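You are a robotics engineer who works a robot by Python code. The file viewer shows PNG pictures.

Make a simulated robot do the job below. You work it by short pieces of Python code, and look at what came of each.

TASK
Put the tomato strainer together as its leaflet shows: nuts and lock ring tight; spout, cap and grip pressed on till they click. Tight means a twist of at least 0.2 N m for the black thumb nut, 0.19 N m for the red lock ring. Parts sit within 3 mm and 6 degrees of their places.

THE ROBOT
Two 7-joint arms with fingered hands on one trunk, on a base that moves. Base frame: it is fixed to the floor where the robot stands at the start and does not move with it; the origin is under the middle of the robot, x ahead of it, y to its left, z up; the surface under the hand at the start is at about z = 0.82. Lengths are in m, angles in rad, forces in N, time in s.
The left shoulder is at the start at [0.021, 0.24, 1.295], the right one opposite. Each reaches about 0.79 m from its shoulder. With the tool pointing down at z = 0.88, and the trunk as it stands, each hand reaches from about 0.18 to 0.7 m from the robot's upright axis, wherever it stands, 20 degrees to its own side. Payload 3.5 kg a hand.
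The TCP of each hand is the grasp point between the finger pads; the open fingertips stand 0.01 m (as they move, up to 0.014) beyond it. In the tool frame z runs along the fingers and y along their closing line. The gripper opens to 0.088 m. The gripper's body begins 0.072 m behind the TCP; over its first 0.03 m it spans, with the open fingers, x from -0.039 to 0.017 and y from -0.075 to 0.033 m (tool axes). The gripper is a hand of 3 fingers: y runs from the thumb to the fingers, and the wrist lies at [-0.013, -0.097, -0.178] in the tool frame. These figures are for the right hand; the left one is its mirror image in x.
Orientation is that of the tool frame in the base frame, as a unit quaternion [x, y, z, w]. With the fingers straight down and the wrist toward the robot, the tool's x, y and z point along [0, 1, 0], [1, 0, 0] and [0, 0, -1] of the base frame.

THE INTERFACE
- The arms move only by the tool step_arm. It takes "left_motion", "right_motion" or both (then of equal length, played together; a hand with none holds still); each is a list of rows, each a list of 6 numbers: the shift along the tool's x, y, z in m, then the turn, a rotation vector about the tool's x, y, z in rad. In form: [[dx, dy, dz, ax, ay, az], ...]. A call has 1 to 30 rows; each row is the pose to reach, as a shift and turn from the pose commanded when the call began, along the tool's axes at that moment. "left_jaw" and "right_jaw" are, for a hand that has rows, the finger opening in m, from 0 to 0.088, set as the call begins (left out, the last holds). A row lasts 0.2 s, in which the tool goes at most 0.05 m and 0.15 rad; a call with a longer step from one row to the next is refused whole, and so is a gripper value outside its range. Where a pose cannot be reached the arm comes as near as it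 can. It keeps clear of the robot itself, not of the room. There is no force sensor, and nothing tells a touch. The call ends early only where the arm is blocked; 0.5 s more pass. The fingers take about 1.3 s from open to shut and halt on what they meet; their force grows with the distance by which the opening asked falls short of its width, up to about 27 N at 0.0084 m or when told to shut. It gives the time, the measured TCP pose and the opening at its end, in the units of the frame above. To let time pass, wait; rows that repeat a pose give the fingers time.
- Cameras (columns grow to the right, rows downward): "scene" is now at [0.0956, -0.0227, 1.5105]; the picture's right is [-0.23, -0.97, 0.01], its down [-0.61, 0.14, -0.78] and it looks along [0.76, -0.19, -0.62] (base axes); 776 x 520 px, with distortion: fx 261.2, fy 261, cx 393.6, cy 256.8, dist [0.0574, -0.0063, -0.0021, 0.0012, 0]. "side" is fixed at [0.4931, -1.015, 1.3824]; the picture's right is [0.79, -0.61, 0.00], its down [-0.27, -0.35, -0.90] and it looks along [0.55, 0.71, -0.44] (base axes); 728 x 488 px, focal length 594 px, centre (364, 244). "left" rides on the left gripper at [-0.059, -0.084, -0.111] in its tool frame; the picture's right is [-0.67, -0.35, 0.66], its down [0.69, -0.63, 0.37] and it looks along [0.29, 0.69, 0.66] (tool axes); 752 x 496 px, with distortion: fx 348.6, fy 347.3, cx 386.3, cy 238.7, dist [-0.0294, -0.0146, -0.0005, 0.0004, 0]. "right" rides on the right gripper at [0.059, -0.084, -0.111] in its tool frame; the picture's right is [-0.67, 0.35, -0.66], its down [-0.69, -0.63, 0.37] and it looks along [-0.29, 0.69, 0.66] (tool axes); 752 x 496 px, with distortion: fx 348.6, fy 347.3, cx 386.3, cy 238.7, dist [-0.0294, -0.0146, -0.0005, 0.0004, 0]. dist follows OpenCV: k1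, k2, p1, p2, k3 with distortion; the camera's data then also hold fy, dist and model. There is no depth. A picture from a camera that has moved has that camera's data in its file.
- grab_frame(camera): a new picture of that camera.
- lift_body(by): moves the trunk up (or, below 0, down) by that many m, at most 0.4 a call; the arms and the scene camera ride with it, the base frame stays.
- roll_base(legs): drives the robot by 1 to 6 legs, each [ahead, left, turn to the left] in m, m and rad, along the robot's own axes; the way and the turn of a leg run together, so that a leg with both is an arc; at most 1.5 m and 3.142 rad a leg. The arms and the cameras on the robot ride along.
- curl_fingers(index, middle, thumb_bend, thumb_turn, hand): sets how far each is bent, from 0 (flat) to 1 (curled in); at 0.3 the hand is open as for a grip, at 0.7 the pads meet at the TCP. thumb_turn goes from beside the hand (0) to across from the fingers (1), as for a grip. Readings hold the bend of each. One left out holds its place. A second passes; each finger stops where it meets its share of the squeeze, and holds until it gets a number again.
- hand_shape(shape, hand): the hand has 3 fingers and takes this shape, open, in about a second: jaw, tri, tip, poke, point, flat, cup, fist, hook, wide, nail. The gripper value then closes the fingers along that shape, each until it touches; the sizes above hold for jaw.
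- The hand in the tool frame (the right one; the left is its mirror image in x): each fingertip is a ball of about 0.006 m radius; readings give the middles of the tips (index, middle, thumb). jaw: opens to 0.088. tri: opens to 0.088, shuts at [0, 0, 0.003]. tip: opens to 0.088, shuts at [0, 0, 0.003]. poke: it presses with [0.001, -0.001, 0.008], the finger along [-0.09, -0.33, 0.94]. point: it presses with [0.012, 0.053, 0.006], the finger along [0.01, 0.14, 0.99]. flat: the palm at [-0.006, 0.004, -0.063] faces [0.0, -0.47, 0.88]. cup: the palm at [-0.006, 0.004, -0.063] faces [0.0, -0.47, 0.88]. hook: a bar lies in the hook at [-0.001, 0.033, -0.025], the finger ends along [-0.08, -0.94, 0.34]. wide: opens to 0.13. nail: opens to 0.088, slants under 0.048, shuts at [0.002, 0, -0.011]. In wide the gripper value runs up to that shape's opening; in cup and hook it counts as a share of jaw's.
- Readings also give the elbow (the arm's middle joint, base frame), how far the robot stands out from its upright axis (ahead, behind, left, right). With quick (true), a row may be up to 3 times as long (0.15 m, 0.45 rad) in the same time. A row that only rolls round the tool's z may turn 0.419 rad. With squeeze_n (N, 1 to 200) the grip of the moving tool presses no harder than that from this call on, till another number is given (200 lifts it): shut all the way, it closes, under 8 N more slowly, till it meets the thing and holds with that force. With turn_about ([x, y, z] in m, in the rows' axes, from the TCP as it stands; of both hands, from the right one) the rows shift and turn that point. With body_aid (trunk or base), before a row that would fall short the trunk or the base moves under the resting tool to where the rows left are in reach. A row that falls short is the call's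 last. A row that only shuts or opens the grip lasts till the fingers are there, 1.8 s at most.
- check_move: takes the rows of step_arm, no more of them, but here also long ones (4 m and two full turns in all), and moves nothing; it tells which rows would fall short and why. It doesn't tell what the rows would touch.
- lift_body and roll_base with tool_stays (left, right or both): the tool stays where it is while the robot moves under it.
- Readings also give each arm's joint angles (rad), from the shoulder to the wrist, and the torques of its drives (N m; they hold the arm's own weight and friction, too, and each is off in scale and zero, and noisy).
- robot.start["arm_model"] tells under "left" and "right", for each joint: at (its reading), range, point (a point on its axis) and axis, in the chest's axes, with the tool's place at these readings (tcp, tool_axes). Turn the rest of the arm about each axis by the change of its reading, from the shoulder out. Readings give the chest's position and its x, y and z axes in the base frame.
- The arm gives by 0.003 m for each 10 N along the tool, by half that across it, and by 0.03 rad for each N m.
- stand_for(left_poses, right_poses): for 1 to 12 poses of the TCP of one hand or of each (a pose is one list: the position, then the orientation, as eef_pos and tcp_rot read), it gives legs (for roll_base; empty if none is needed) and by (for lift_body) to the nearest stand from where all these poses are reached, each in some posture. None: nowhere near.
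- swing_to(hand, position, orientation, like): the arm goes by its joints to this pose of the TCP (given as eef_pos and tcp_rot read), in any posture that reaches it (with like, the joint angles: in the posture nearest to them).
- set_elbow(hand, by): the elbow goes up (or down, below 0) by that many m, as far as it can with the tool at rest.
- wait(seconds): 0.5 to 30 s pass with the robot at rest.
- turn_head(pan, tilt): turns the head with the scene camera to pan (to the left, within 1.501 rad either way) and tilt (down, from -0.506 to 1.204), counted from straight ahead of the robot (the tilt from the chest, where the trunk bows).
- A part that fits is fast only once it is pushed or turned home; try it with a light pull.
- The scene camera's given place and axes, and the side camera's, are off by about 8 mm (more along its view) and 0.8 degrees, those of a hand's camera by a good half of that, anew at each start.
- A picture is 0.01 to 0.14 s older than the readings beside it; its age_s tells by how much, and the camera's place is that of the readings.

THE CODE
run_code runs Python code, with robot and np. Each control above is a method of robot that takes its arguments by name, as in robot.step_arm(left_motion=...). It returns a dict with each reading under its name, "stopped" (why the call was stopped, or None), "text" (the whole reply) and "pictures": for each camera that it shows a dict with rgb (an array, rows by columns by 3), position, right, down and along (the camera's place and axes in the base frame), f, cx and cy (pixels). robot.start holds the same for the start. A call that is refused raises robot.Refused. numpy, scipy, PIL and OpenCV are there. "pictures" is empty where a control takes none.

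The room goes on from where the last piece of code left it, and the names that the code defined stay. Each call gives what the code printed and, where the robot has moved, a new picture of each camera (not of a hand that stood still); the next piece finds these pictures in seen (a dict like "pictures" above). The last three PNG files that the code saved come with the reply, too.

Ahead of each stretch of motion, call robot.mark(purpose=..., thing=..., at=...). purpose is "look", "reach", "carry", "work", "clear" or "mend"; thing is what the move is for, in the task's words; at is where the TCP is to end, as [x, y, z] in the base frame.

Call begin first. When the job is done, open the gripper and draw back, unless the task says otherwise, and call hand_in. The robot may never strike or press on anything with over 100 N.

Request:
begin()

```text
The code runs in /workdir/runs/start0.
t: 0.0
left_eef_pos: [0.3798, 0.1382, 1.056]
left_tcp_rot: [0.707, 0.707, 0.0, -0.001]
left_finger_gap: 0.0876
left_shape: jaw
left_bend: [0.3, 0.3, 0.3, 0.97]
left_fingertips: [[-0.0047, 0.0495, 0.0019], [0.0097, 0.0496, 0.0035], [0.0001, -0.0502, 0.0009]]
left_joint angles: [0.241, -0.133, -0.216, 2.342, 0.724, -2.505, 1.1]
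left_joint torques: [9.11, -2.87, -1.16, 3.94, 0.02, 0.08, -0.04]
left_elbow: [0.1069, 0.1928, 1.0066]
right_eef_pos: [0.4431, -0.1902, 1.0615]
right_tcp_rot: [0.707, 0.707, -0.001, 0.0]
right_finger_gap: 0.0876
right_shape: jaw
right_bend: [0.3, 0.3, 0.3, 0.97]
right_fingertips: [[0.0049, 0.0491, 0.002], [-0.0085, 0.05, 0.0033], [0.0001, -0.0496, 0.0007]]
right_joint angles: [0.405, 0.094, -0.061, 2.161, 0.935, -2.409, 1.112]
right_joint torques: [8.34, 0.82, 0.32, 3.62, 0.06, 0.17, 0.05]
right_elbow: [0.1619, -0.2541, 1.0252]
trunk travel left (down, up): [-0.368, 0.086]
robot x, y, heading: [-0.0013, 0.0011, -0.004]
stands out: [0.507, 0.23, 0.303, 0.309]
chest position: [-0.0208, 0.0007, 1.2943]
chest axes: [[0.9997, 0.0, -0.0226], [0.0, 1.0, 0.0003], [0.0226, -0.0003, 0.9997]]
head pan, tilt: [-0.236, 0.651]
at 0 s; pictures: scene, right, left, side
```

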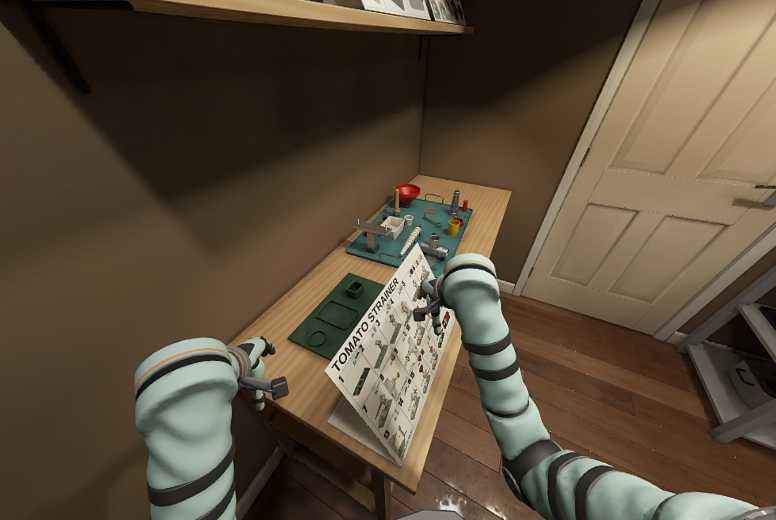

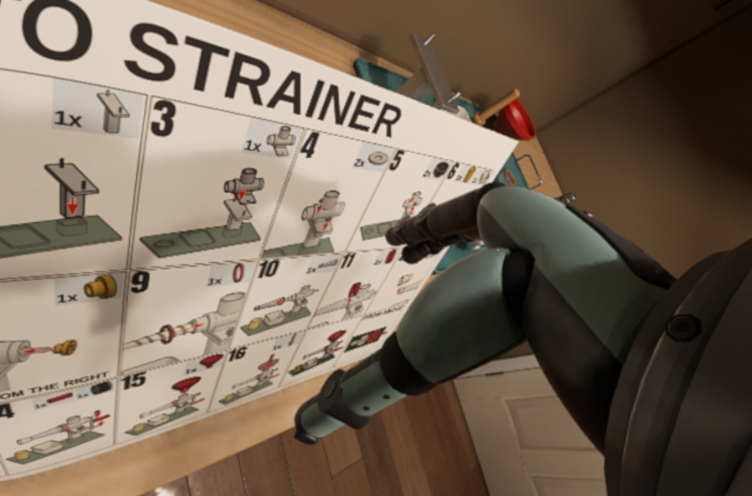

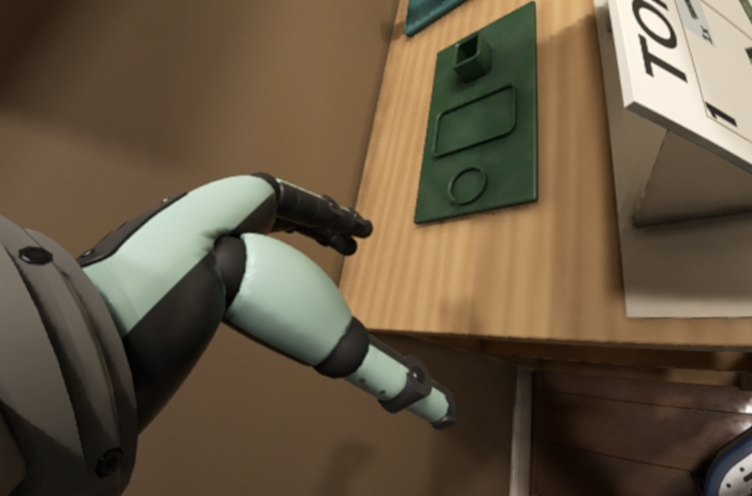

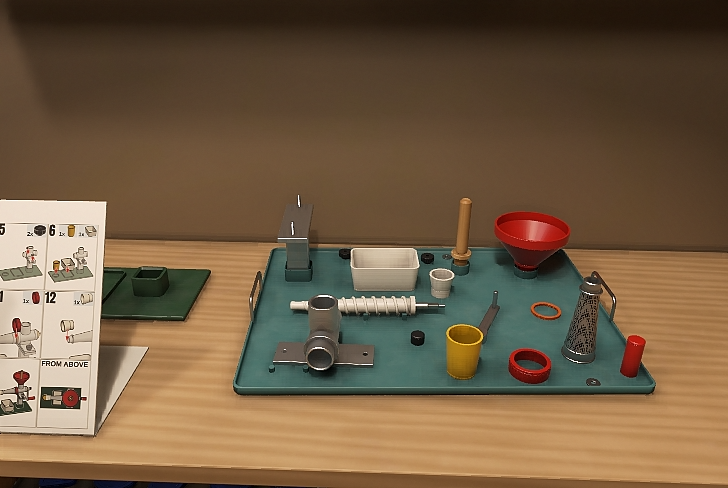

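```python
import os, json
from PIL import Image
print(os.getcwd(), os.listdir('.'))
st=robot.start
print(st.keys())
for k,v in st['pictures'].items():
    print(k,{a:(b if a!='rgb' else b.shape) for a,b in v.items()})
print(json.dumps(st['arm_model'],default=lambda o:np.array(o).tolist()))
def up(rgb,box=None,s=3,name='a.png'):
    im=Image.fromarray(rgb)
    if box: im=im.crop(box)
    im=im.resize((int(im.width*s),int(im.height*s)),Image.LANCZOS); im.save(name)
P=st['pictures']
up(P['side']['rgb'],(220,180,680,410),3.5,'a.png')
up(P['right']['rgb'],None,2,'b.png')
up(P['scene']['rgb'],(230,150,530,500),4,'c.png')
print([m for m in dir(robot) if not m.startswith('_')])
```

```text
/workdir/runs/start0 ['now.json', '.link', '.new', '.mark', '.shown', 'printed.txt', 'pics']
dict_keys(['stopped', 'text', 't', 'left_eef_pos', 'left_tcp_rot', 'left_finger_gap', 'left_shape', 'left_bend', 'left_fingertips', 'left_joint angles', 'left_joint torques', 'left_elbow', 'right_eef_pos', 'right_tcp_rot', 'right_finger_gap', 'right_shape', 'right_bend', 'right_fingertips', 'right_joint angles', 'right_joint torques', 'right_elbow', 'trunk travel left (down, up)', 'robot x, y, heading', 'stands out', 'chest position', 'chest axes', 'head pan, tilt', 'pictures', 'arm_model'])
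scene {'position': array([ 0.0956, -0.0227,  1.5105]), 'right': array([-0.2336, -0.9723,  0.005 ]), 'down': array([-0.6077,  0.142 , -0.7814]), 'along': array([ 0.759 , -0.1856, -0.624 ]), 'f': 261.2, 'cx': 393.6, 'cy': 256.8, 'fy': 261.0, 'dist': array([ 0.0574, -0.0063, -0.0021,  0.0012,  0.    ]), 'model': 'radial', 'age_s': 0.104, 'rgb': (520, 776, 3)}
right {'position': array([ 0.3584, -0.1317,  1.1722]), 'right': array([ 0.3494, -0.6695,  0.6556]), 'down': array([-0.6306, -0.6855, -0.3639]), 'along': array([ 0.693 , -0.2862, -0.6617]), 'f': 348.6, 'cx': 386.3, 'cy': 238.7, 'fy': 347.3, 'dist': array([-0.0294, -0.0146, -0.0005,  0.0004,  0.    ]), 'model': 'radial', 'age_s': 0.106, 'rgb': (496, 752, 3)}
left {'position': array([0.2965, 0.0799, 1.1647]), 'right': array([-0.3493, -0.6703, -0.6546]), 'down': array([-0.6317,  0.6846, -0.3638]), 'along': array([ 0.692 ,  0.2865, -0.6626]), 'f': 348.6, 'cx': 386.3, 'cy': 238.7, 'fy': 347.3, 'dist': array([-0.0294, -0.0146, -0.0005,  0.0004,  0.    ]), 'model': 'radial', 'age_s': 0.109, 'rgb': (496, 752, 3)}
side {'position': array([ 0.4931, -1.015 ,  1.3824]), 'right': array([ 0.7904, -0.6125,  0.    ]), 'down': array([-0.2679, -0.3457, -0.8993]), 'along': array([ 0.5509,  0.7108, -0.4373]), 'f': 594.0, 'cx': 364.0, 'cy': 244.0, 'age_s': 0.092, 'rgb': (488, 728, 3)}
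{"left": {"at": [0.24155, -0.13195, -0.21607, 2.34223, 0.72466, -2.50472, 1.09938], "range": [[-1.15192, 2.96706], [-0.40143, 2.56563], [-2.56563, 2.56563], [0.03491, 2.51327], [-2.86234, 2.86234], [-2.86234, 2.86234], [-3.00197, 3.00197]], "point": [[0.0381, 0.1734, 0.0011], [0.0428, 0.2406, 0.0017], [0.0626, 0.228, -0.0856], [0.1355, 0.1904, -0.2819], [0.2055, 0.1724, -0.2189], [0.3049, 0.1522, -0.0531], [0.339, 0.1522, -0.0963]], "axis": [[0.0004, -0.9554, -0.2952], [0.9706, -0.0706, 0.23], [-0.2187, 0.1397, 0.9657], [-0.3061, -0.9496, 0.0681], [-0.5118, 0.1039, -0.8528], [-0.9152, -0.3939, -0.0852], [-0.6194, -0.0006, 0.7851]], "slides": [false, false, false, false, false, false, false], "tcp": [0.4057, 0.1396, -0.2287], "tool_axes": [[-0.0007, 1.0, 0.0002], [0.9998, 0.0007, 0.0222], [0.0222, 0.0002, -0.9998]]}, "right": {"at": [0.40492, 0.09372, -0.06091, 2.16072, 0.93567, -2.40803, 1.11247], "range": [[-1.15192, 2.96706], [-0.40143, 2.56563], [-2.56563, 2.56563], [0.03491, 2.51327], [-2.86234, 2.86234], [-2.86234, 2.86234], [-3.00197, 3.00197]], "point": [[0.0381, -0.1726, 0.0012], [0.0459, -0.2396, 0.0028], [0.0809, -0.2459, -0.0803], [0.1888, -0.2557, -0.2634], [0.2623, -0.2375, -0.2046], [0.3678, -0.2014, -0.0453], [0.4019, -0.2014, -0.0885]], "axis": [[-0.0004, -0.9553, 0.2958], [-0.9186, -0.1165, -0.3776], [0.3869, -0.0705, -0.9194], [0.1363, -0.9817, 0.1327], [0.5426, 0.186, 0.8191], [0.9192, -0.3837, 0.0889], [0.6197, -0.0009, -0.7849]], "slides": [false, false, false, false, false, false, false], "tcp": [0.4687, -0.1889, -0.221], "tool_axes": [[0.0006, 1.0, -0.0006], [0.9998, -0.0006, 0.0226], [0.0225, -0.0006, -0.9997]]}}
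['Refused', 'start']
at 0 s; pictures: a.png, b.png, c.png
```

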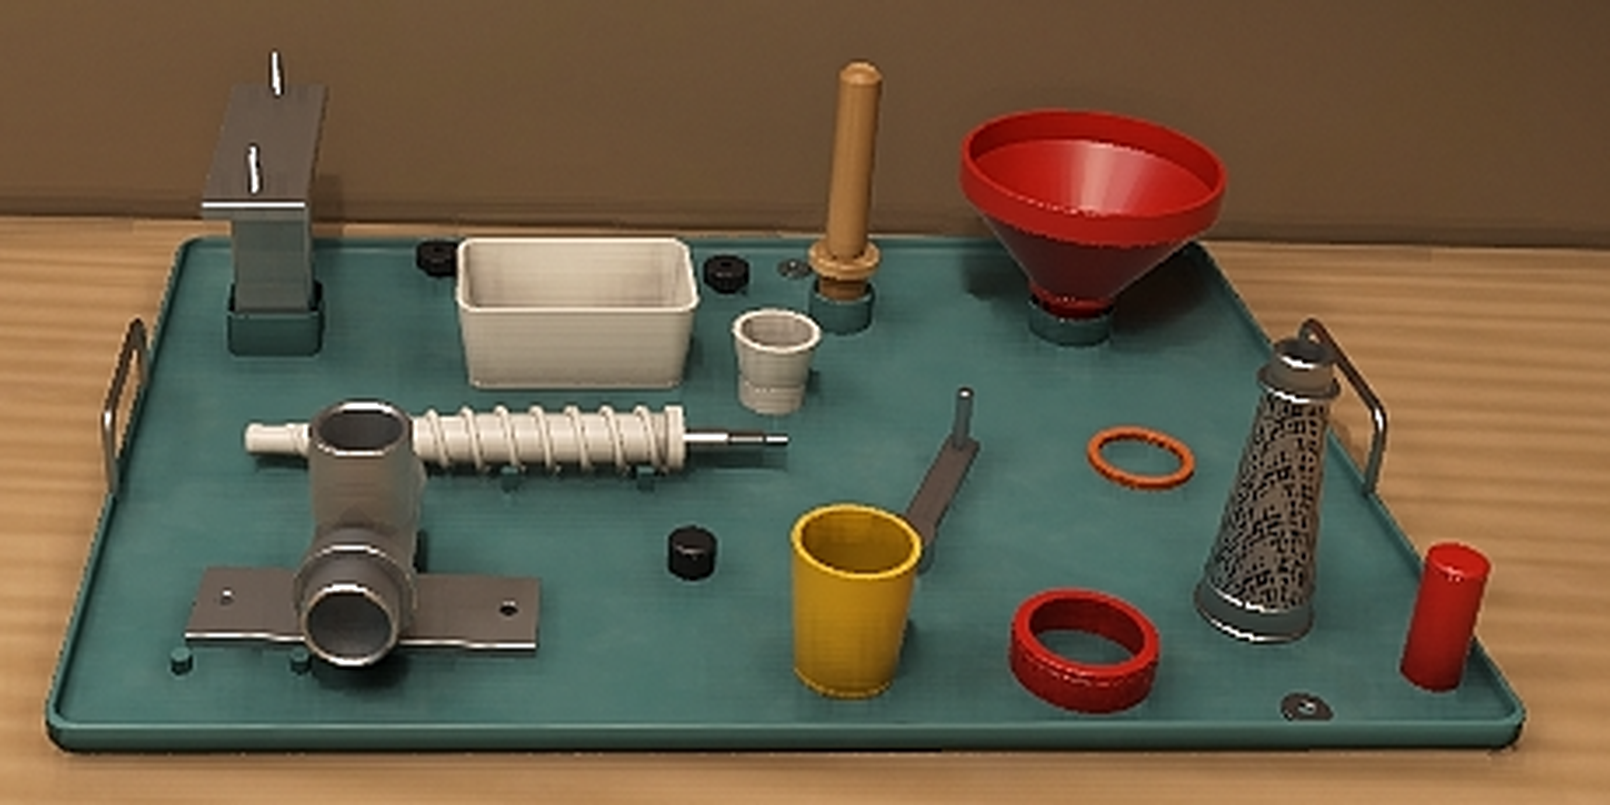

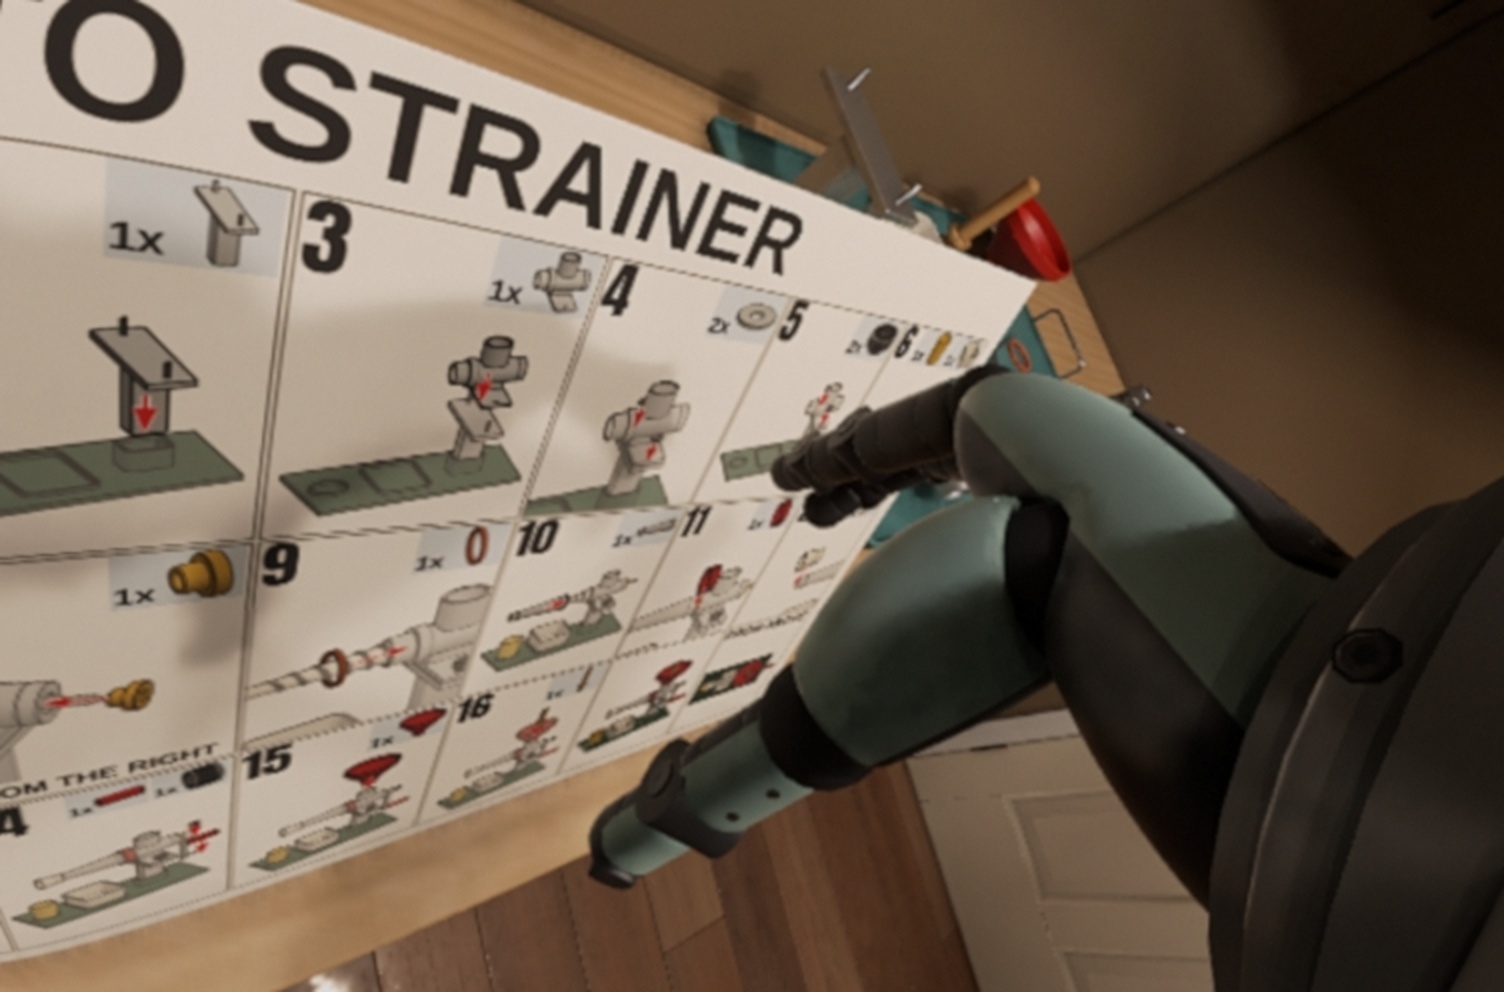

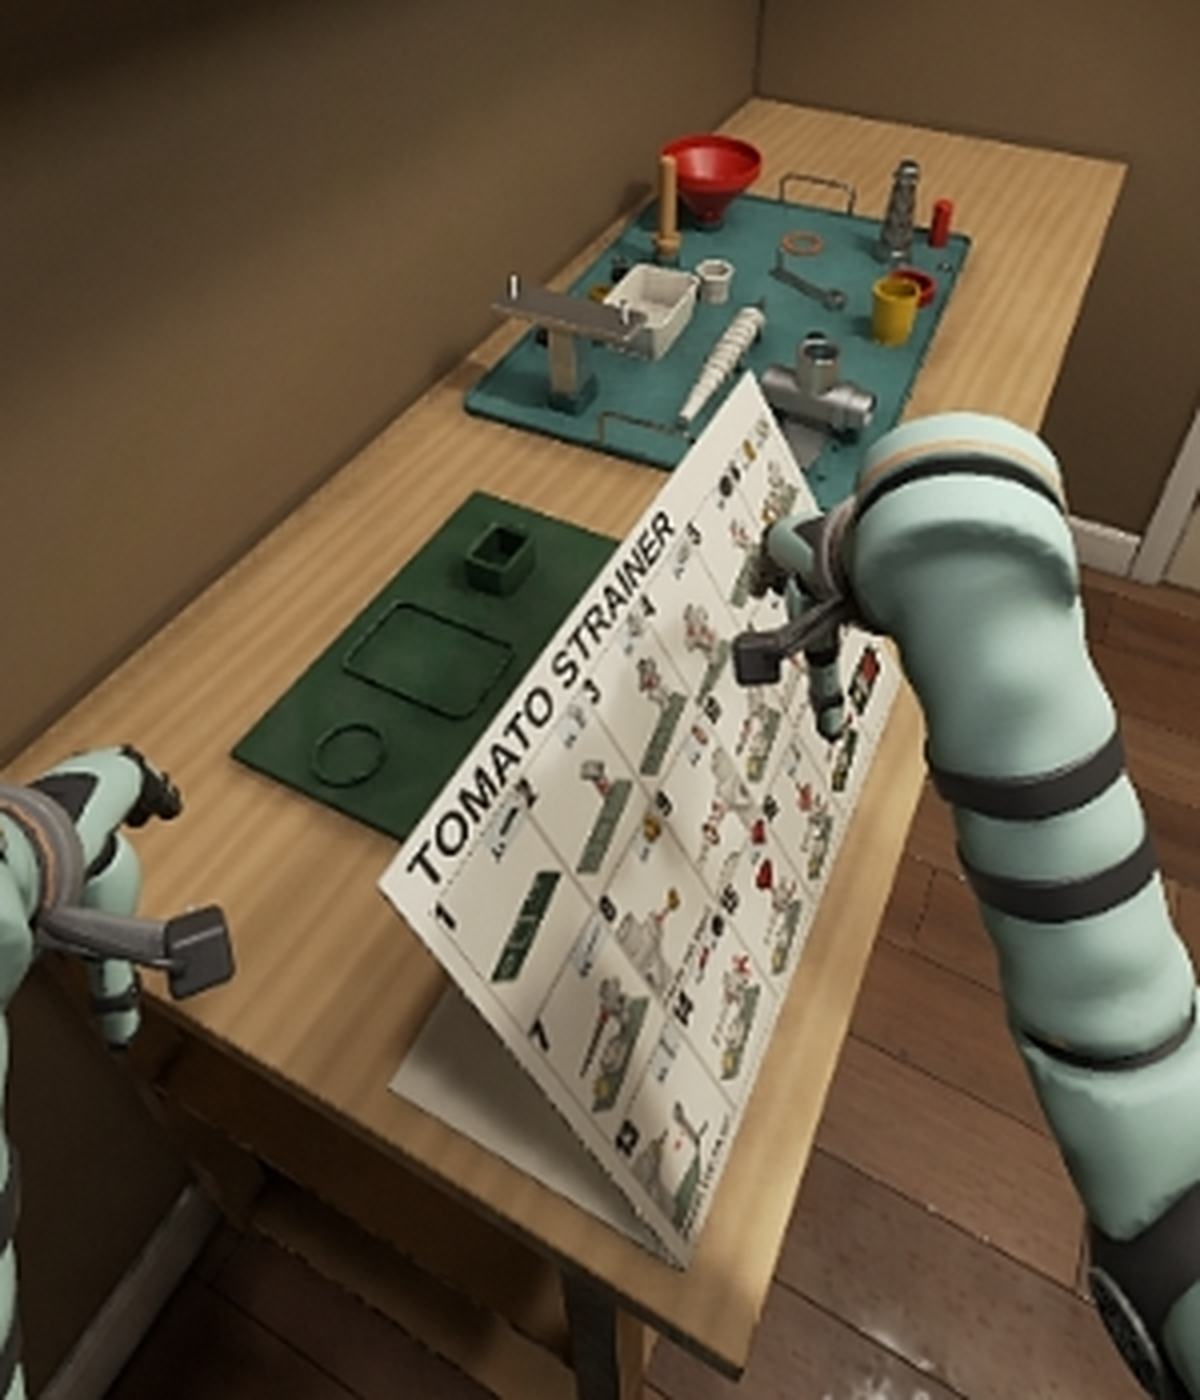

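```python
import cv2
from scipy.spatial.transform import Rotation as Rot
from scipy.optimize import least_squares
np.set_printoptions(precision=4,suppress=True,linewidth=160)
def camR(c): 
    R=np.array([c['right'],c['down'],c['along']],float).T
    U,_,Vt=np.linalg.svd(R); return U@Vt
def Kof(c): return np.array([[c['f'],0,c['cx']],[0,c.get('fy',c['f']),c['cy']],[0,0,1.]])
def Dof(c): return np.array(c.get('dist',np.zeros(5)),float)
def ray(c,px):
    p=cv2.undistortPointsIter(np.array(px,float).reshape(-1,1,2),Kof(c),Dof(c),None,None,(3,50,1e-10)).reshape(-1,2)
    d=np.c_[p,np.ones(len(p))]@camR(c).T
    d/=np.linalg.norm(d,axis=1)[:,None]
    return d[0] if np.ndim(px)==1 else d
def onz(c,px,z):
    d=ray(c,px); o=np.array(c['position'])
    if d.ndim==1: return o+d*(z-o[2])/d[2]
    return o+d*((z-o[2])/d[:,2])[:,None]
def proj(c,X):
    X=np.array(X,float); Y=(X.reshape(-1,3)-c['position'])@camR(c)
    x=Y[:,0]/Y[:,2]; y=Y[:,1]/Y[:,2]; r2=x*x+y*y; k1,k2,p1,p2,k3=Dof(c)
    s=1+k1*r2+k2*r2**2+k3*r2**3
    xd=x*s+2*p1*x*y+p2*(r2+2*x*x); yd=y*s+p1*(r2+2*y*y)+2*p2*x*y
    o=np.c_[xd*c['f']+c['cx'],yd*c.get('fy',c['f'])+c['cy']]
    return o[0] if X.ndim==1 else o
def tri(*obs):
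    A=np.zeros((3,3));b=np.zeros(3)
    for c,px in obs:
        d=ray(c,px);M=np.eye(3)-np.outer(d,d);A+=M;b+=M@c['position']
    X=np.linalg.solve(A,b)
    return X,[np.round(proj(c,X)-px,1) for c,px in obs]
P0=robot.start['pictures']; S=P0['side']; H=P0['scene']
def sc(x,y): return (230+x/4-0.375,150+y/4-.375)
def sd(x,y): return (220+x/3.5-.36,180+y/3.5-.36)
print('stud far',tri((S,sd(275,52)),(H,sc(513,275))))
print('stud near',tri((S,sd(254,146)),(H,sc(625,303))))
print('pusher',tri((S,sd(861,62)),(H,sc(668,157))))
print('grip',tri((S,sd(1459,560)),(H,sc(943,203))))
print('leaflet TR',tri((S,(106,202)),(H,sc(750,371))))
print('base corner',tri((S,(211,269)),(H,sc(478,491))))
print('tray BL',tri((S,sd(185,240)),(H,sc(465,405))))
print('tray FR',tri((S,sd(1520,720)),(H,sc(968,238))))
for n,p in dict(FL=(745,1350),FR=(1128,165),BR=(757,98),b=(0,765),e=(120,1020),f=(870,890)).items(): print(n,onz(H,sc(*p),0.82))
print(onz(S,[(0,459),(727,478),(110,238),(727,250)],0.82))
print('leaflet bottom',onz(H,sc(685,1268),0.82),onz(H,sc(388,1085),0.82),onz(S,(95,435),0.82),onz(S,(148,347),0.82))
```

```text
stud far (array([ 1.0405, -0.1013,  0.9682]), [array([-0.8,  2.3]), array([-0.2, -1.1])])
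stud near (array([ 0.965 , -0.2018,  0.9671]), [array([-1.1,  2.8]), array([-0.3, -1.3])])
pusher (array([ 1.2662, -0.3211,  0.9758]), [array([-0.9,  2.6]), array([-0.1, -1.1])])
grip (array([ 1.245 , -0.6916,  0.878 ]), [array([-0.3,  0.8]), array([-0. , -0.2])])
leaflet TR (array([ 0.6681, -0.2294,  1.0854]), [array([-1.6,  3.1]), array([-0.5, -1.6])])
base corner (array([ 0.8756, -0.0337,  0.8315]), [array([-1.4,  2.8]), array([-0.5, -1.5])])
tray BL (array([ 1.0117, -0.0347,  0.8355]), [array([-1.2,  2.6]), array([-0.4, -1.3])])
tray FR (array([ 1.2366, -0.7341,  0.8258]), [array([-0.4,  1. ]), array([-0.1, -0.3])])
FL [ 0.2139 -0.0995  0.82  ]
FR [ 1.3956 -1.0755  0.82  ]
BR [ 1.7895 -0.6134  0.82  ]
b [0.6571 0.3379 0.82  ]
e [0.4478 0.2248 0.82  ]
f [ 0.4149 -0.2519  0.82  ]
[[ 0.4707 -0.3065  0.82  ]
 [ 1.1527 -0.8727  0.82  ]
 [ 0.7762  0.2671  0.82  ]
 [ 1.7923 -0.5955  0.82  ]]
leaflet bottom [ 0.2508 -0.0787  0.82  ] [0.372  0.0688 0.82  ] [ 0.5758 -0.336   0.82  ] [ 0.6988 -0.1868  0.82  ]
at 0 s; pictures: none, as the robot has not moved
```

```python
lib=r'''
import numpy as np, cv2, time, pickle
from PIL import Image, ImageDraw
from scipy.spatial.transform import Rotation as Rot, Slerp
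from scipy.optimize import least_squares
TH=np.radians(-39.6)
RT=Rot.from_euler('z',TH).as_matrix()   # table frame -> base frame
def toT(p): return np.array(p,float)@RT
def toB(p): return np.array(p,float)@RT.T
def rv(v): return Rot.from_rotvec(v).as_matrix()
def Rx(d): return rv([np.radians(d),0,0])
def Ry(d): return rv([0,np.radians(d),0])
def Rz(d): return rv([0,0,np.radians(d)])
def logR(R): return Rot.from_matrix(R).as_rotvec()
def unit(v): v=np.array(v,float); return v/np.linalg.norm(v)
def orth(R): U,_,Vt=np.linalg.svd(R); return U@Vt
def Ryz(y,z):
    z=unit(z); y=np.array(y,float); y=unit(y-z*(y@z)); return np.array([np.cross(y,z),y,z]).T
def down(yaw): # fingers down, tool y at table-frame yaw (deg; 90 = into the table)
    return Ryz([np.cos(np.radians(yaw)),np.sin(np.radians(yaw)),0],[0,0,-1])
def poseT(r,h): return toT(r[h+'_eef_pos']), RT.T@Rot.from_quat(r[h+'_tcp_rot']).as_matrix()
def poseB(p,R): return list(map(float,toB(p)))+list(map(float,Rot.from_matrix(RT@R).as_quat()))
def chestT(r): return toT(r['chest position']), RT.T@orth(np.array(r['chest axes']).T)
def baseT(r):
    x,y,h=r['robot x, y, heading']; p=toT([x,y,0]); return np.array([p[0],p[1],np.degrees(h-TH)])
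def camT(c):
    d=dict(c); d['position']=toT(c['position'])
    for k in('right','down','along'): d[k]=toT(c[k])
    return d
AM=robot.start['arm_model']
ARM={}
for h in('left','right'):
    m=AM[h]; ax=np.array(m['axis']); ax/=np.linalg.norm(ax,axis=1)[:,None]
    ARM[h]=dict(q0=np.array(m['at']),lim=np.array(m['range']),pt=np.array(m['point']),ax=ax,tcp=np.array(m['tcp']),R=orth(np.array(m['tool_axes']).T))
def rod(a,t):
    K=np.array([[0,-a[2],a[1]],[a[2],0,-a[0]],[-a[1],a[0],0]]); return np.eye(3)+np.sin(t)*K+(1-np.cos(t))*K@K
def fk(h,q,full=False):
    A=ARM[h]; R=np.eye(3); t=np.zeros(3); pts=[];axs=[]
    for i in range(7):
        pts.append(R@A['pt'][i]+t); axs.append(R@A['ax'][i])
        Ri=rod(A['ax'][i],q[i]-A['q0'][i]); t=t+R@(A['pt'][i]-Ri@A['pt'][i]); R=R@Ri
    p=R@A['tcp']+t; Rt=R@A['R']
    return (p,Rt,np.array(pts),np.array(axs)) if full else (p,Rt)
'''
open('lib1.py','w').write(lib); exec(lib)
r0=robot.start
for h in('left','right'):
    p,R=fk(h,np.array(r0[h+'_joint angles'])); c,C=chestT(r0)
    print(h,c+C@p,poseT(r0,h)[0], logR((C@R).T@poseT(r0,h)[1]))
    print(ARM[h]['R'].T@(ARM[h]['pt'][5]-ARM[h]['tcp']),ARM[h]['R'].T@ARM[h]['ax'][6])
print(baseT(r0))
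for d in(0.6,0.7,0.75,0.8,0.85,0.9,1.0):
  for z in (0.84,1.0,1.15):
    try:
        a=robot.stand_for(right_poses=[[d,-0.24,z,0.707,0.707,0,0]])
        print(d,z,{k:v for k,v in a.items() if k in('legs','by')}, a['text'] if d==0.8 and z==1.0 else '')
    except Exception as e: print(d,z,e)
ST=camT(S);HT=camT(H)
for n,p in dict(A=(478,491),B=(232,752),C=(405,840),sock=(500,543),ring=(348,756),rect=(428,658)).items(): print(n,onz(HT,sc(*p),0.86 if n=='sock' else 0.83))
print(onz(HT,[(440,511),(465,518),(410,517)],0.3),onz(HT,[(710,435),(678,348),(520,295)],0))
```

```text
left [0.203  0.35   1.0563] [0.2045 0.3486 1.056 ] [0.0001 0.0016 0.0018]
[ 0.0127 -0.0969 -0.1778] [-0.     -0.6018 -0.7986]
right [0.4613 0.137  1.0628] [0.4627 0.1359 1.0615] [ 0.0015  0.0007 -0.0008]
[-0.0127 -0.0969 -0.1779] [-0.0001  0.6018  0.7986]
[-0.0017  0.     39.3708]
0.6 0.84 {'legs': [], 'by': -0.2} 
0.6 1.0 {'legs': [], 'by': -0.1} 
0.6 1.15 {'legs': [], 'by': 0.0} 
0.7 0.84 {'legs': [[0.0, 0.0, 0.262]], 'by': -0.2} 
0.7 1.0 {'legs': [[0.0, 0.0, 0.262]], 'by': -0.2} 
0.7 1.15 {'legs': [[0.0, -0.075, 0.0], [0.0, 0.0, 0.524]], 'by': -0.1} 
0.75 0.84 {'legs': [[0.0, 0.0, 0.262]], 'by': -0.3} 
0.75 1.0 {'legs': [[0.0, -0.075, 0.0], [0.0, 0.0, 0.524]], 'by': -0.2} 
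0.75 1.15 {'legs': [[0.0, 0.0, 1.047]], 'by': 0.0} 
0.8 0.84 {'legs': [[0.0, -0.075, 0.0], [0.0, 0.0, 0.524]], 'by': -0.3} 
0.8 1.0 {'legs': [[0.075, -0.225, 0.0], [0.0, 0.0, 0.524]], 'by': -0.2} legs: [[0.075, -0.225, 0.0], [0.0, 0.0, 0.524]]
by: -0.2
0.8 1.15 {'legs': [[0.075, 0.075, 0.0], [0.0, 0.0, 1.047]], 'by': 0.0} 
0.85 0.84 {'legs': [[0.075, -0.225, 0.0], [0.0, 0.0, 0.524]], 'by': -0.3} 
0.85 1.0 {'legs': [[0.075, -0.3, 0.0], [0.0, 0.0, 1.047]], 'by': -0.1} 
0.85 1.15 {'legs': [[0.15, -0.3, 0.0], [0.0, 0.0, 1.047]], 'by': -0.1} 
0.9 0.84 {'legs': [[0.15, -0.3, 0.0], [0.0, 0.0, 1.047]], 'by': -0.1} 
0.9 1.0 {'legs': [[0.15, -0.3, 0.0], [0.0, 0.0, 1.047]], 'by': -0.1} 
0.9 1.15 {'legs': [[0.15, -0.3, 0.0], [0.0, 0.0, 1.047]], 'by': -0.1} 
1.0 0.84 {'legs': [[0.225, -0.375, 0.0], [0.0, 0.0, 1.047]], 'by': -0.2} 
1.0 1.0 {'legs': [[0.225, -0.375, 0.0], [0.0, 0.0, 1.047]], 'by': -0.2} 
1.0 1.15 {'legs': [[0.3, -0.45, 0.0], [0.0, 0.0, 1.047]], 'by': 0.0} 
A [0.6911 0.5268 0.83  ]
B [0.3676 0.5277 0.83  ]
C [0.3661 0.3697 0.83  ]
sock [0.6161 0.4504 0.86  ]
ring [0.4019 0.4484 0.83  ]
rect [0.5028 0.4496 0.83  ]
[[ 0.316  -0.0202  0.3   ]
 [ 0.3374 -0.0968  0.3   ]
 [ 0.2596  0.0626  0.3   ]] [[ 1.2263 -1.0985  0.    ]
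 [ 1.7543 -1.1145  0.    ]
 [ 1.7983 -0.2188  0.    ]]
at 0 s; pictures: scene, side
```

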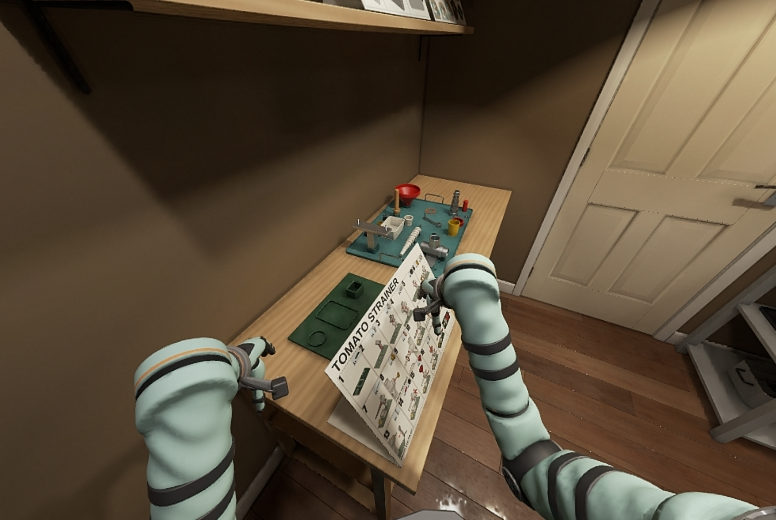

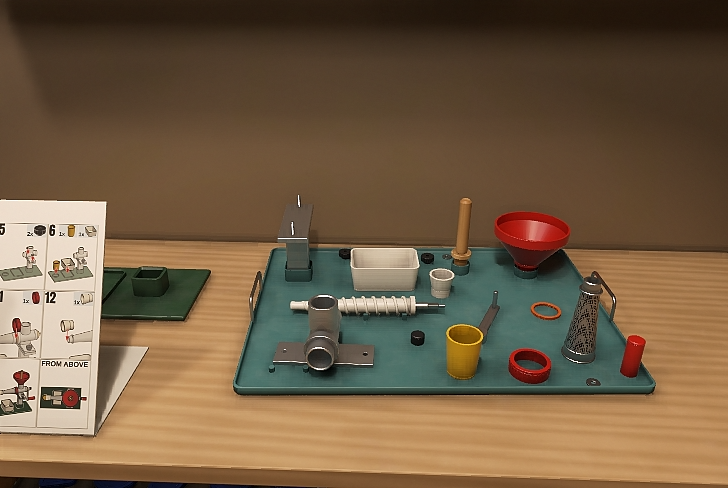

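```python
lib2=r'''
LOG=globals().get('LOG',[]); PICS=globals().get('PICS',[])
CUR=globals().get('CUR',dict(robot.start))
def do(name,**kw):
    global CUR
    r=getattr(robot,name)(**kw)
    if 'left_eef_pos' in r: CUR={k:v for k,v in r.items() if k not in('pictures',)}
    LOG.append((name,kw,{k:v for k,v in r.items() if k!='pictures'}))
    if r.get('stopped'): print('STOPPED',name,r['stopped'])
    return r
def snap(*cams):
    out=[]
    for cam in cams:
        r=robot.grab_frame(camera=cam); c=camT(r['pictures'][cam]); c['cam']=cam; c['rd']={k:v for k,v in (r if 'left_eef_pos' in r else CUR).items() if k not in('pictures','text')}
        c['id']=len(PICS); PICS.append(c); out.append(c)
        pickle.dump(c,open('p%03d.pkl'%c['id'],'wb'))
    print('pics',[(c['cam'],c['id']) for c in out])
    return out
def mark(purpose,thing,at): robot.mark(purpose=purpose,thing=thing,at=[float(x) for x in toB(at)])
def state():
    print('t',CUR['t'],'base',baseT(CUR),'chest',chestT(CUR)[0],'pitch %.1f'%np.degrees(np.arcsin(-chestT(CUR)[1][2,0])),'travel',CUR['trunk travel left (down, up)'],'out',CUR['stands out'])
    for h in('left','right'):
        p,R=poseT(CUR,h); print(h,p,'y',R[:,1],'z',R[:,2],'gap',CUR[h+'_finger_gap'],CUR[h+'_shape'],'elb',toT(CUR[h+'_elbow']),'q',np.round(CUR[h+'_joint angles'],2))
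'''
open('lib2.py','w').write(lib2); exec(lib2)
r=robot.grab_frame(camera='side'); print(r.keys())
snap('scene','side','left','right')
mark('look','floor in front of the table',poseT(CUR,'right')[0])
r=do('turn_head',pan=-1.35,tilt=0.9)
snap('scene'); state()
```

```text
dict_keys(['stopped', 'text', 'taken', 'pictures'])
pics [('scene', 0), ('side', 1), ('left', 2), ('right', 3)]
pics [('scene', 4)]
t 1.7 base [-0.0017  0.     39.3708] chest [-0.0165 -0.0127  1.2943] pitch 1.3 travel [-0.368, 0.086] out [0.507, 0.23, 0.303, 0.309]
left [0.2048 0.3486 1.0556] y [ 0.7705  0.6374 -0.0028] z [-0.004   0.0004 -1.    ] gap 0.0876 jaw elb [-0.0405  0.2167  1.0066] q [ 0.24 -0.13 -0.22  2.34  0.72 -2.5   1.1 ]
right [0.4626 0.1358 1.0613] y [ 0.7705  0.6374 -0.0014] z [-0.0002 -0.002  -1.    ] gap 0.0876 jaw elb [ 0.2867 -0.0926  1.0252] q [ 0.4   0.09 -0.06  2.16  0.94 -2.41  1.11]
at 2 s; pictures: scene, side
```

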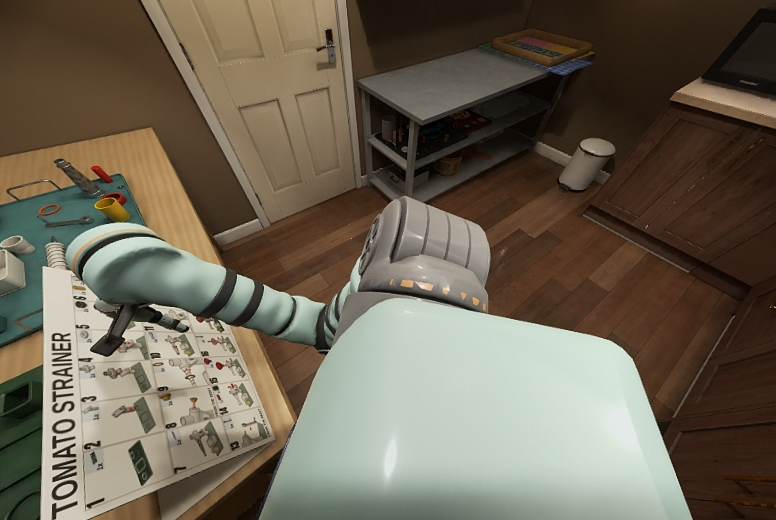

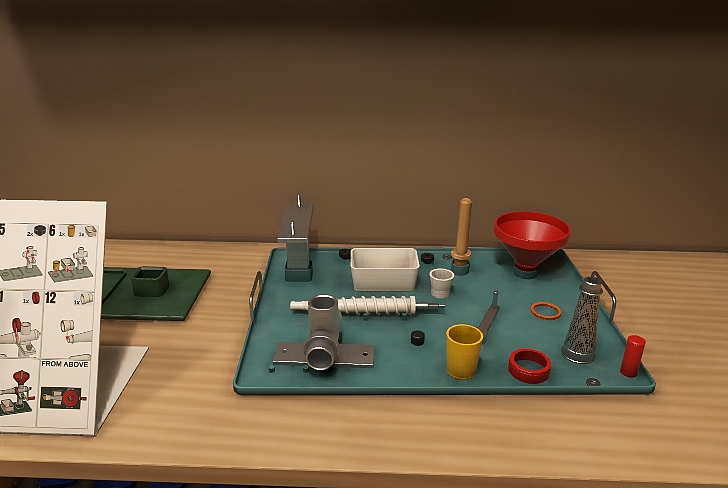

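```python
c=PICS[4]
print(onz(c,[(585,215),(742,300),(672,420),(650,510),(365,185),(400,200),(560,185),(270,225)],0))
print(onz(c,[(297,425),(152,128)],0.82))
print(c['position'],c['along'])
# rectify the leaflet
def rectify(c,o,ex,ey,w,h,ppm,interp=cv2.INTER_CUBIC):
    xs=np.arange(0,w,1/ppm);ys=np.arange(0,h,1/ppm)
    X=np.array(o)+xs[None,:,None]*np.array(ex)+ys[:,None,None]*np.array(ey)
    px=proj(c,X.reshape(-1,3)).reshape(len(ys),len(xs),2).astype(np.float32)
    Y=(X-c['position'])@camR(c); bad=(Y[...,2]<=0.01)|((Y[...,0]**2+Y[...,1]**2)>4*Y[...,2]**2)
    px[bad]=-10
    return cv2.remap(c['rgb'],px[...,0],px[...,1],interp)
ey=unit([0,0.105-0.249,0.82-1.085])
a=rectify(c,[0.22,0.249,1.085],[1,0,0],ey,0.46,0.32,3400)
Image.fromarray(a).save('a.png')
a=rectify(PICS[3],[0.22,0.249,1.085],[1,0,0],ey,0.46,0.32,3400)
Image.fromarray(a).save('b.png')
up(PICS[1]['rgb'],(0,200,120,440),6,'c.png')
```

```text
[[ 0.3797 -2.3141  0.    ]
 [-0.5893 -2.3076  0.    ]
 [-0.5979 -1.2438  0.    ]
 [-0.6621 -0.8211  0.    ]
 [ 1.7933 -1.0931  0.    ]
 [ 1.4403 -1.2221 -0.    ]
 [ 0.7244 -2.5199  0.    ]
 [ 1.8008 -0.2101  0.    ]]
[[0.2387 0.0588 0.82  ]
 [1.7707 0.0623 0.82  ]]
[ 0.0673 -0.0489  1.4902] [ 0.4785 -0.3917 -0.7859]
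at 2 s; pictures: a.png, b.png, c.png
```

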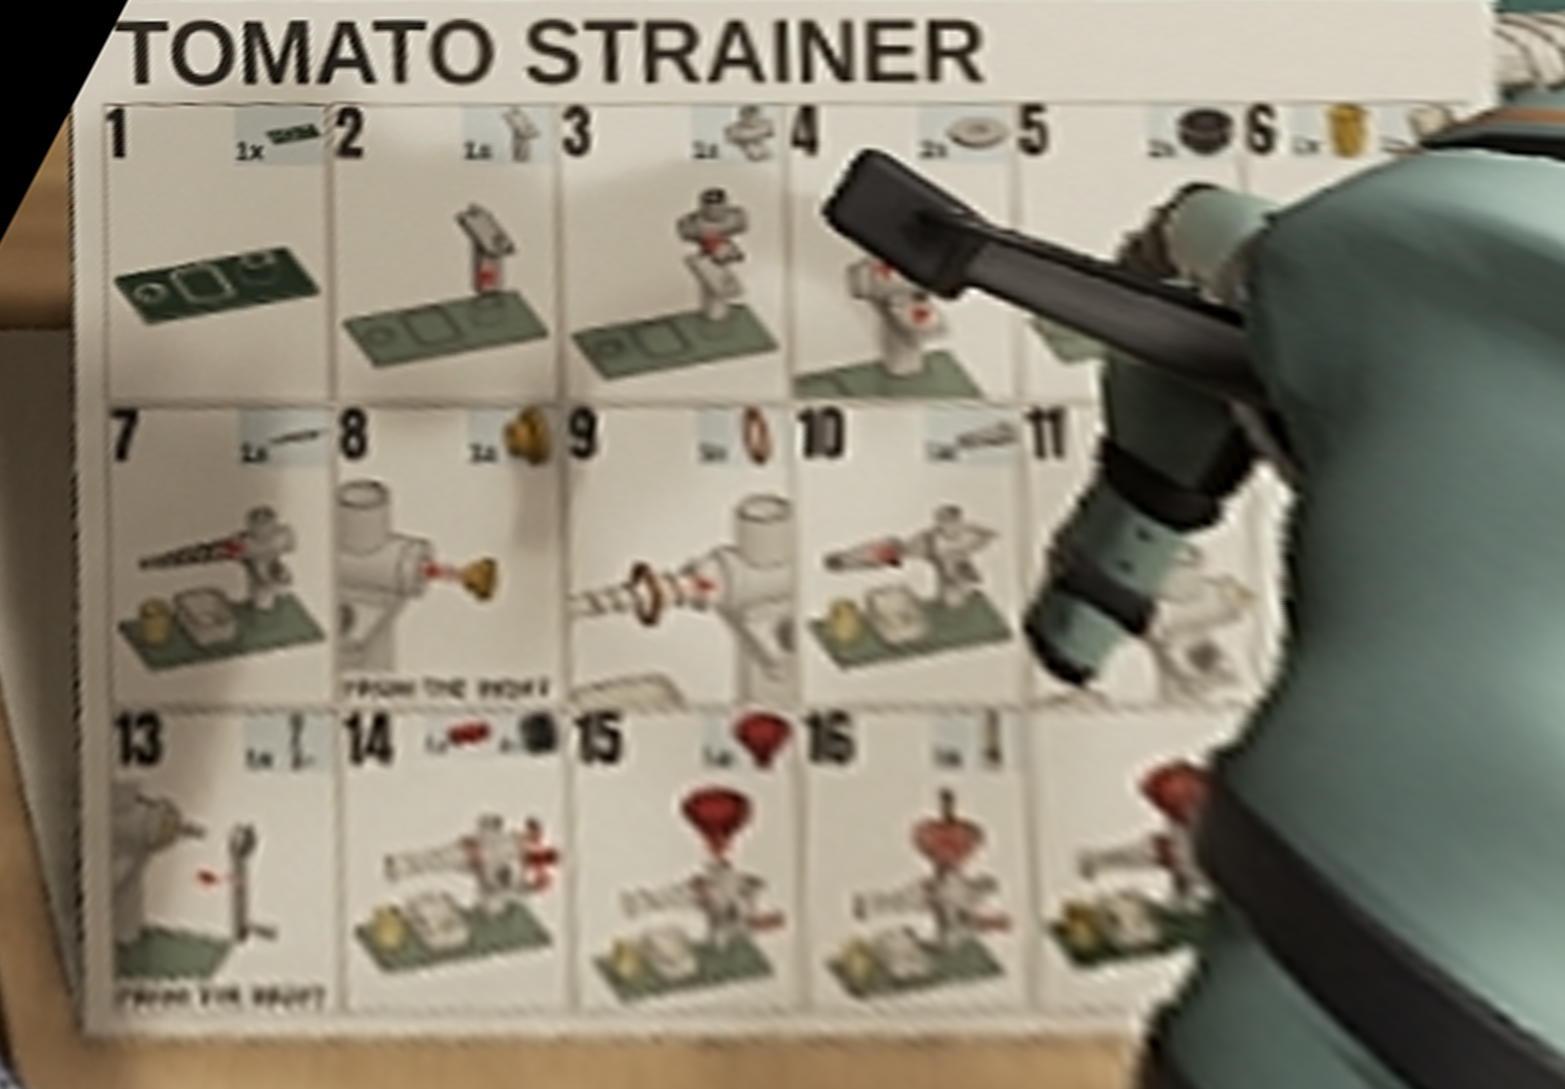

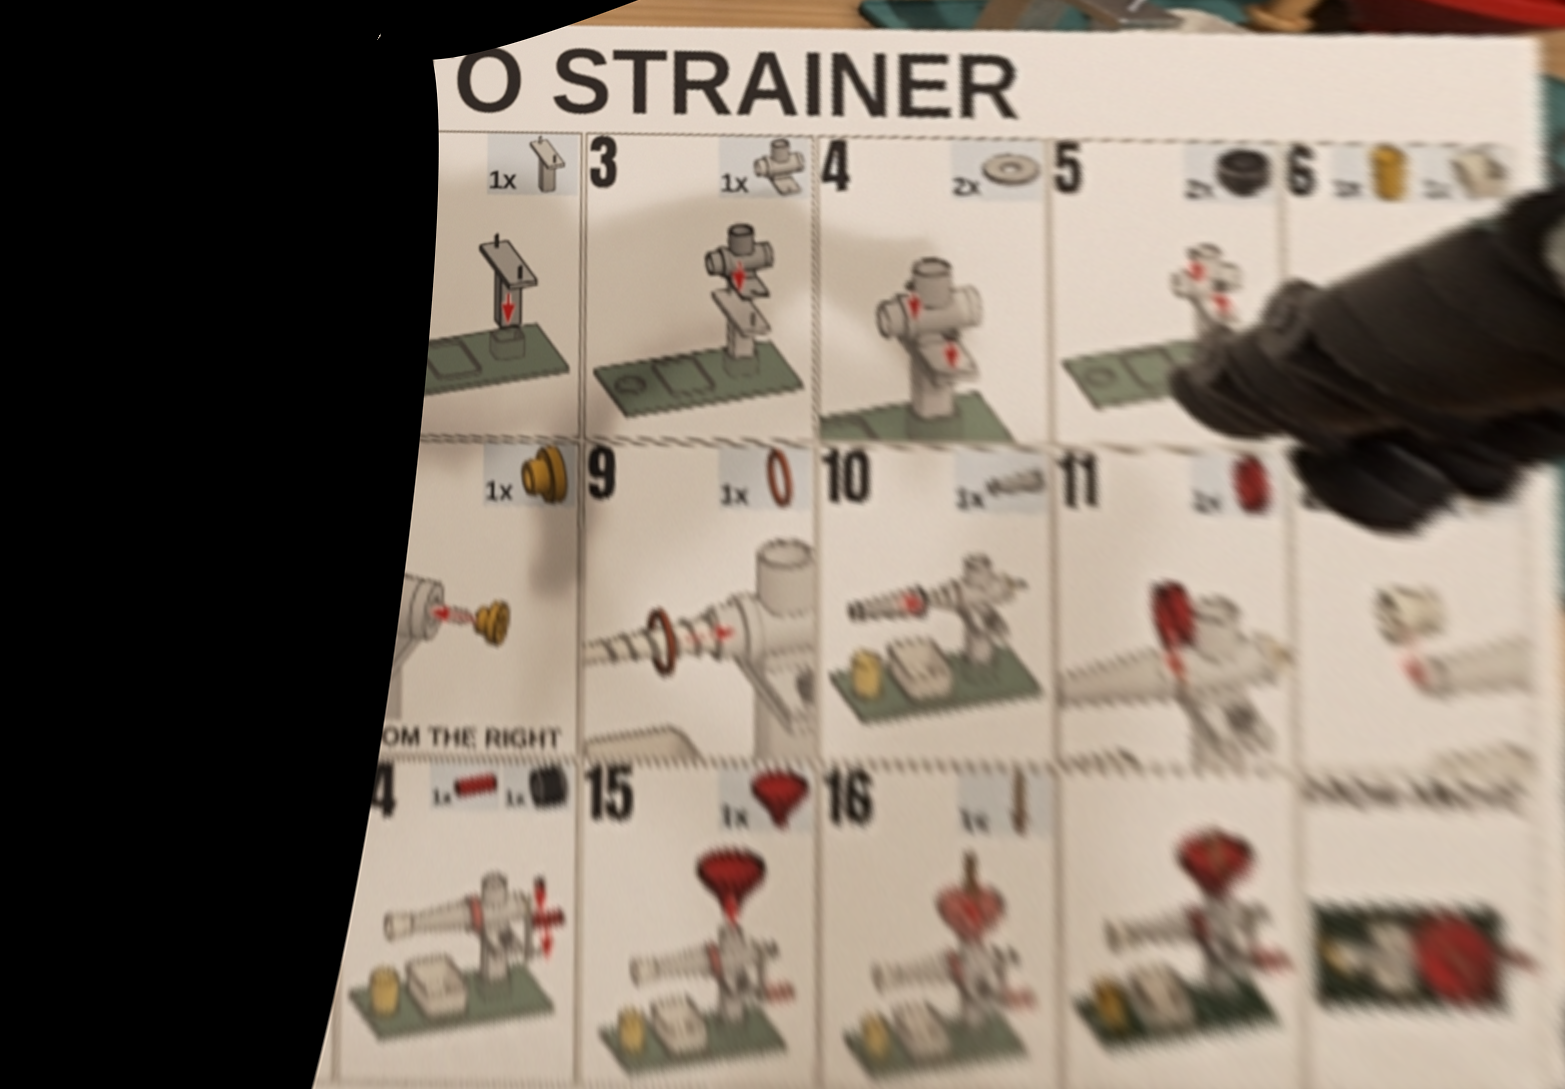

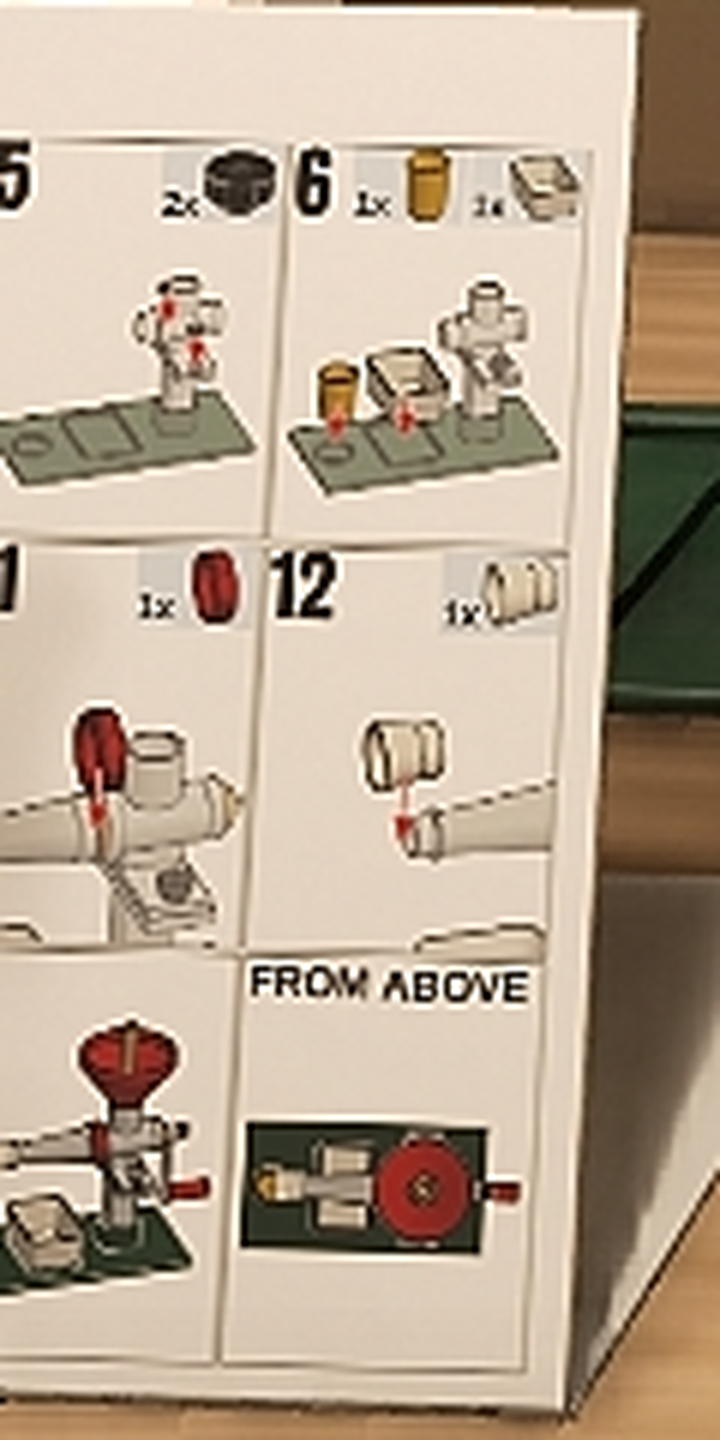

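```python
def leg_to(cur,tgt):
    w=np.radians(tgt[2]-cur[2]); d=Rz(-cur[2])[:2,:2]@(np.array(tgt[:2])-cur[:2])
    if abs(w)<1e-4: return [float(d[0]),float(d[1]),0.0]
    a=np.sin(w)/w;b=(1-np.cos(w))/w
    v=np.linalg.solve([[a,-b],[b,a]],d); return [float(v[0]),float(v[1]),float(w)]
def leg_path(cur,leg,n=10):
    out=[]
    for s in np.linspace(1e-6,1,n):
        w=leg[2]*s+1e-9;a=np.sin(w)/w;b=(1-np.cos(w))/w
        d=Rz(cur[2])[:2,:2]@(np.array([[a,-b],[b,a]])@np.array(leg[:2])*s)
        out.append([cur[0]+d[0],cur[1]+d[1],cur[2]+np.degrees(w)])
    return np.array(out)
b0=baseT(CUR); L=leg_to(b0,[0.03,-0.41,90]); print(L)
mark('look','leaflet',[0.64,0.03,0.96])
do('turn_head',pan=0.0,tilt=0.8)
r=do('roll_base',legs=[L]); state()
```

```text
[-0.3689784916726133, -0.2107683759351157, 0.883645943005142]
t 7.4 base [ 0.0294 -0.4185 91.51  ] chest [ 0.0314 -0.4377  1.2947] pitch 1.2 travel [-0.369, 0.086] out [0.506, 0.252, 0.302, 0.31]
left [-0.1183 -0.0396  1.0542] y [-0.0268  0.9996 -0.0007] z [-0.0019 -0.0007 -1.    ] gap 0.0876 jaw elb [-0.1732 -0.3099  1.0072] q [ 0.25 -0.11 -0.23  2.34  0.76 -2.52  1.14]
right [0.2072 0.0325 1.0605] y [-0.0268  0.9996 -0.0007] z [-0.0019 -0.0007 -1.    ] gap 0.0877 jaw elb [ 0.2815 -0.2479  1.0277] q [ 0.4   0.09 -0.06  2.16  0.94 -2.41  1.11]
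at 7 s; pictures: scene, right, left, side
```

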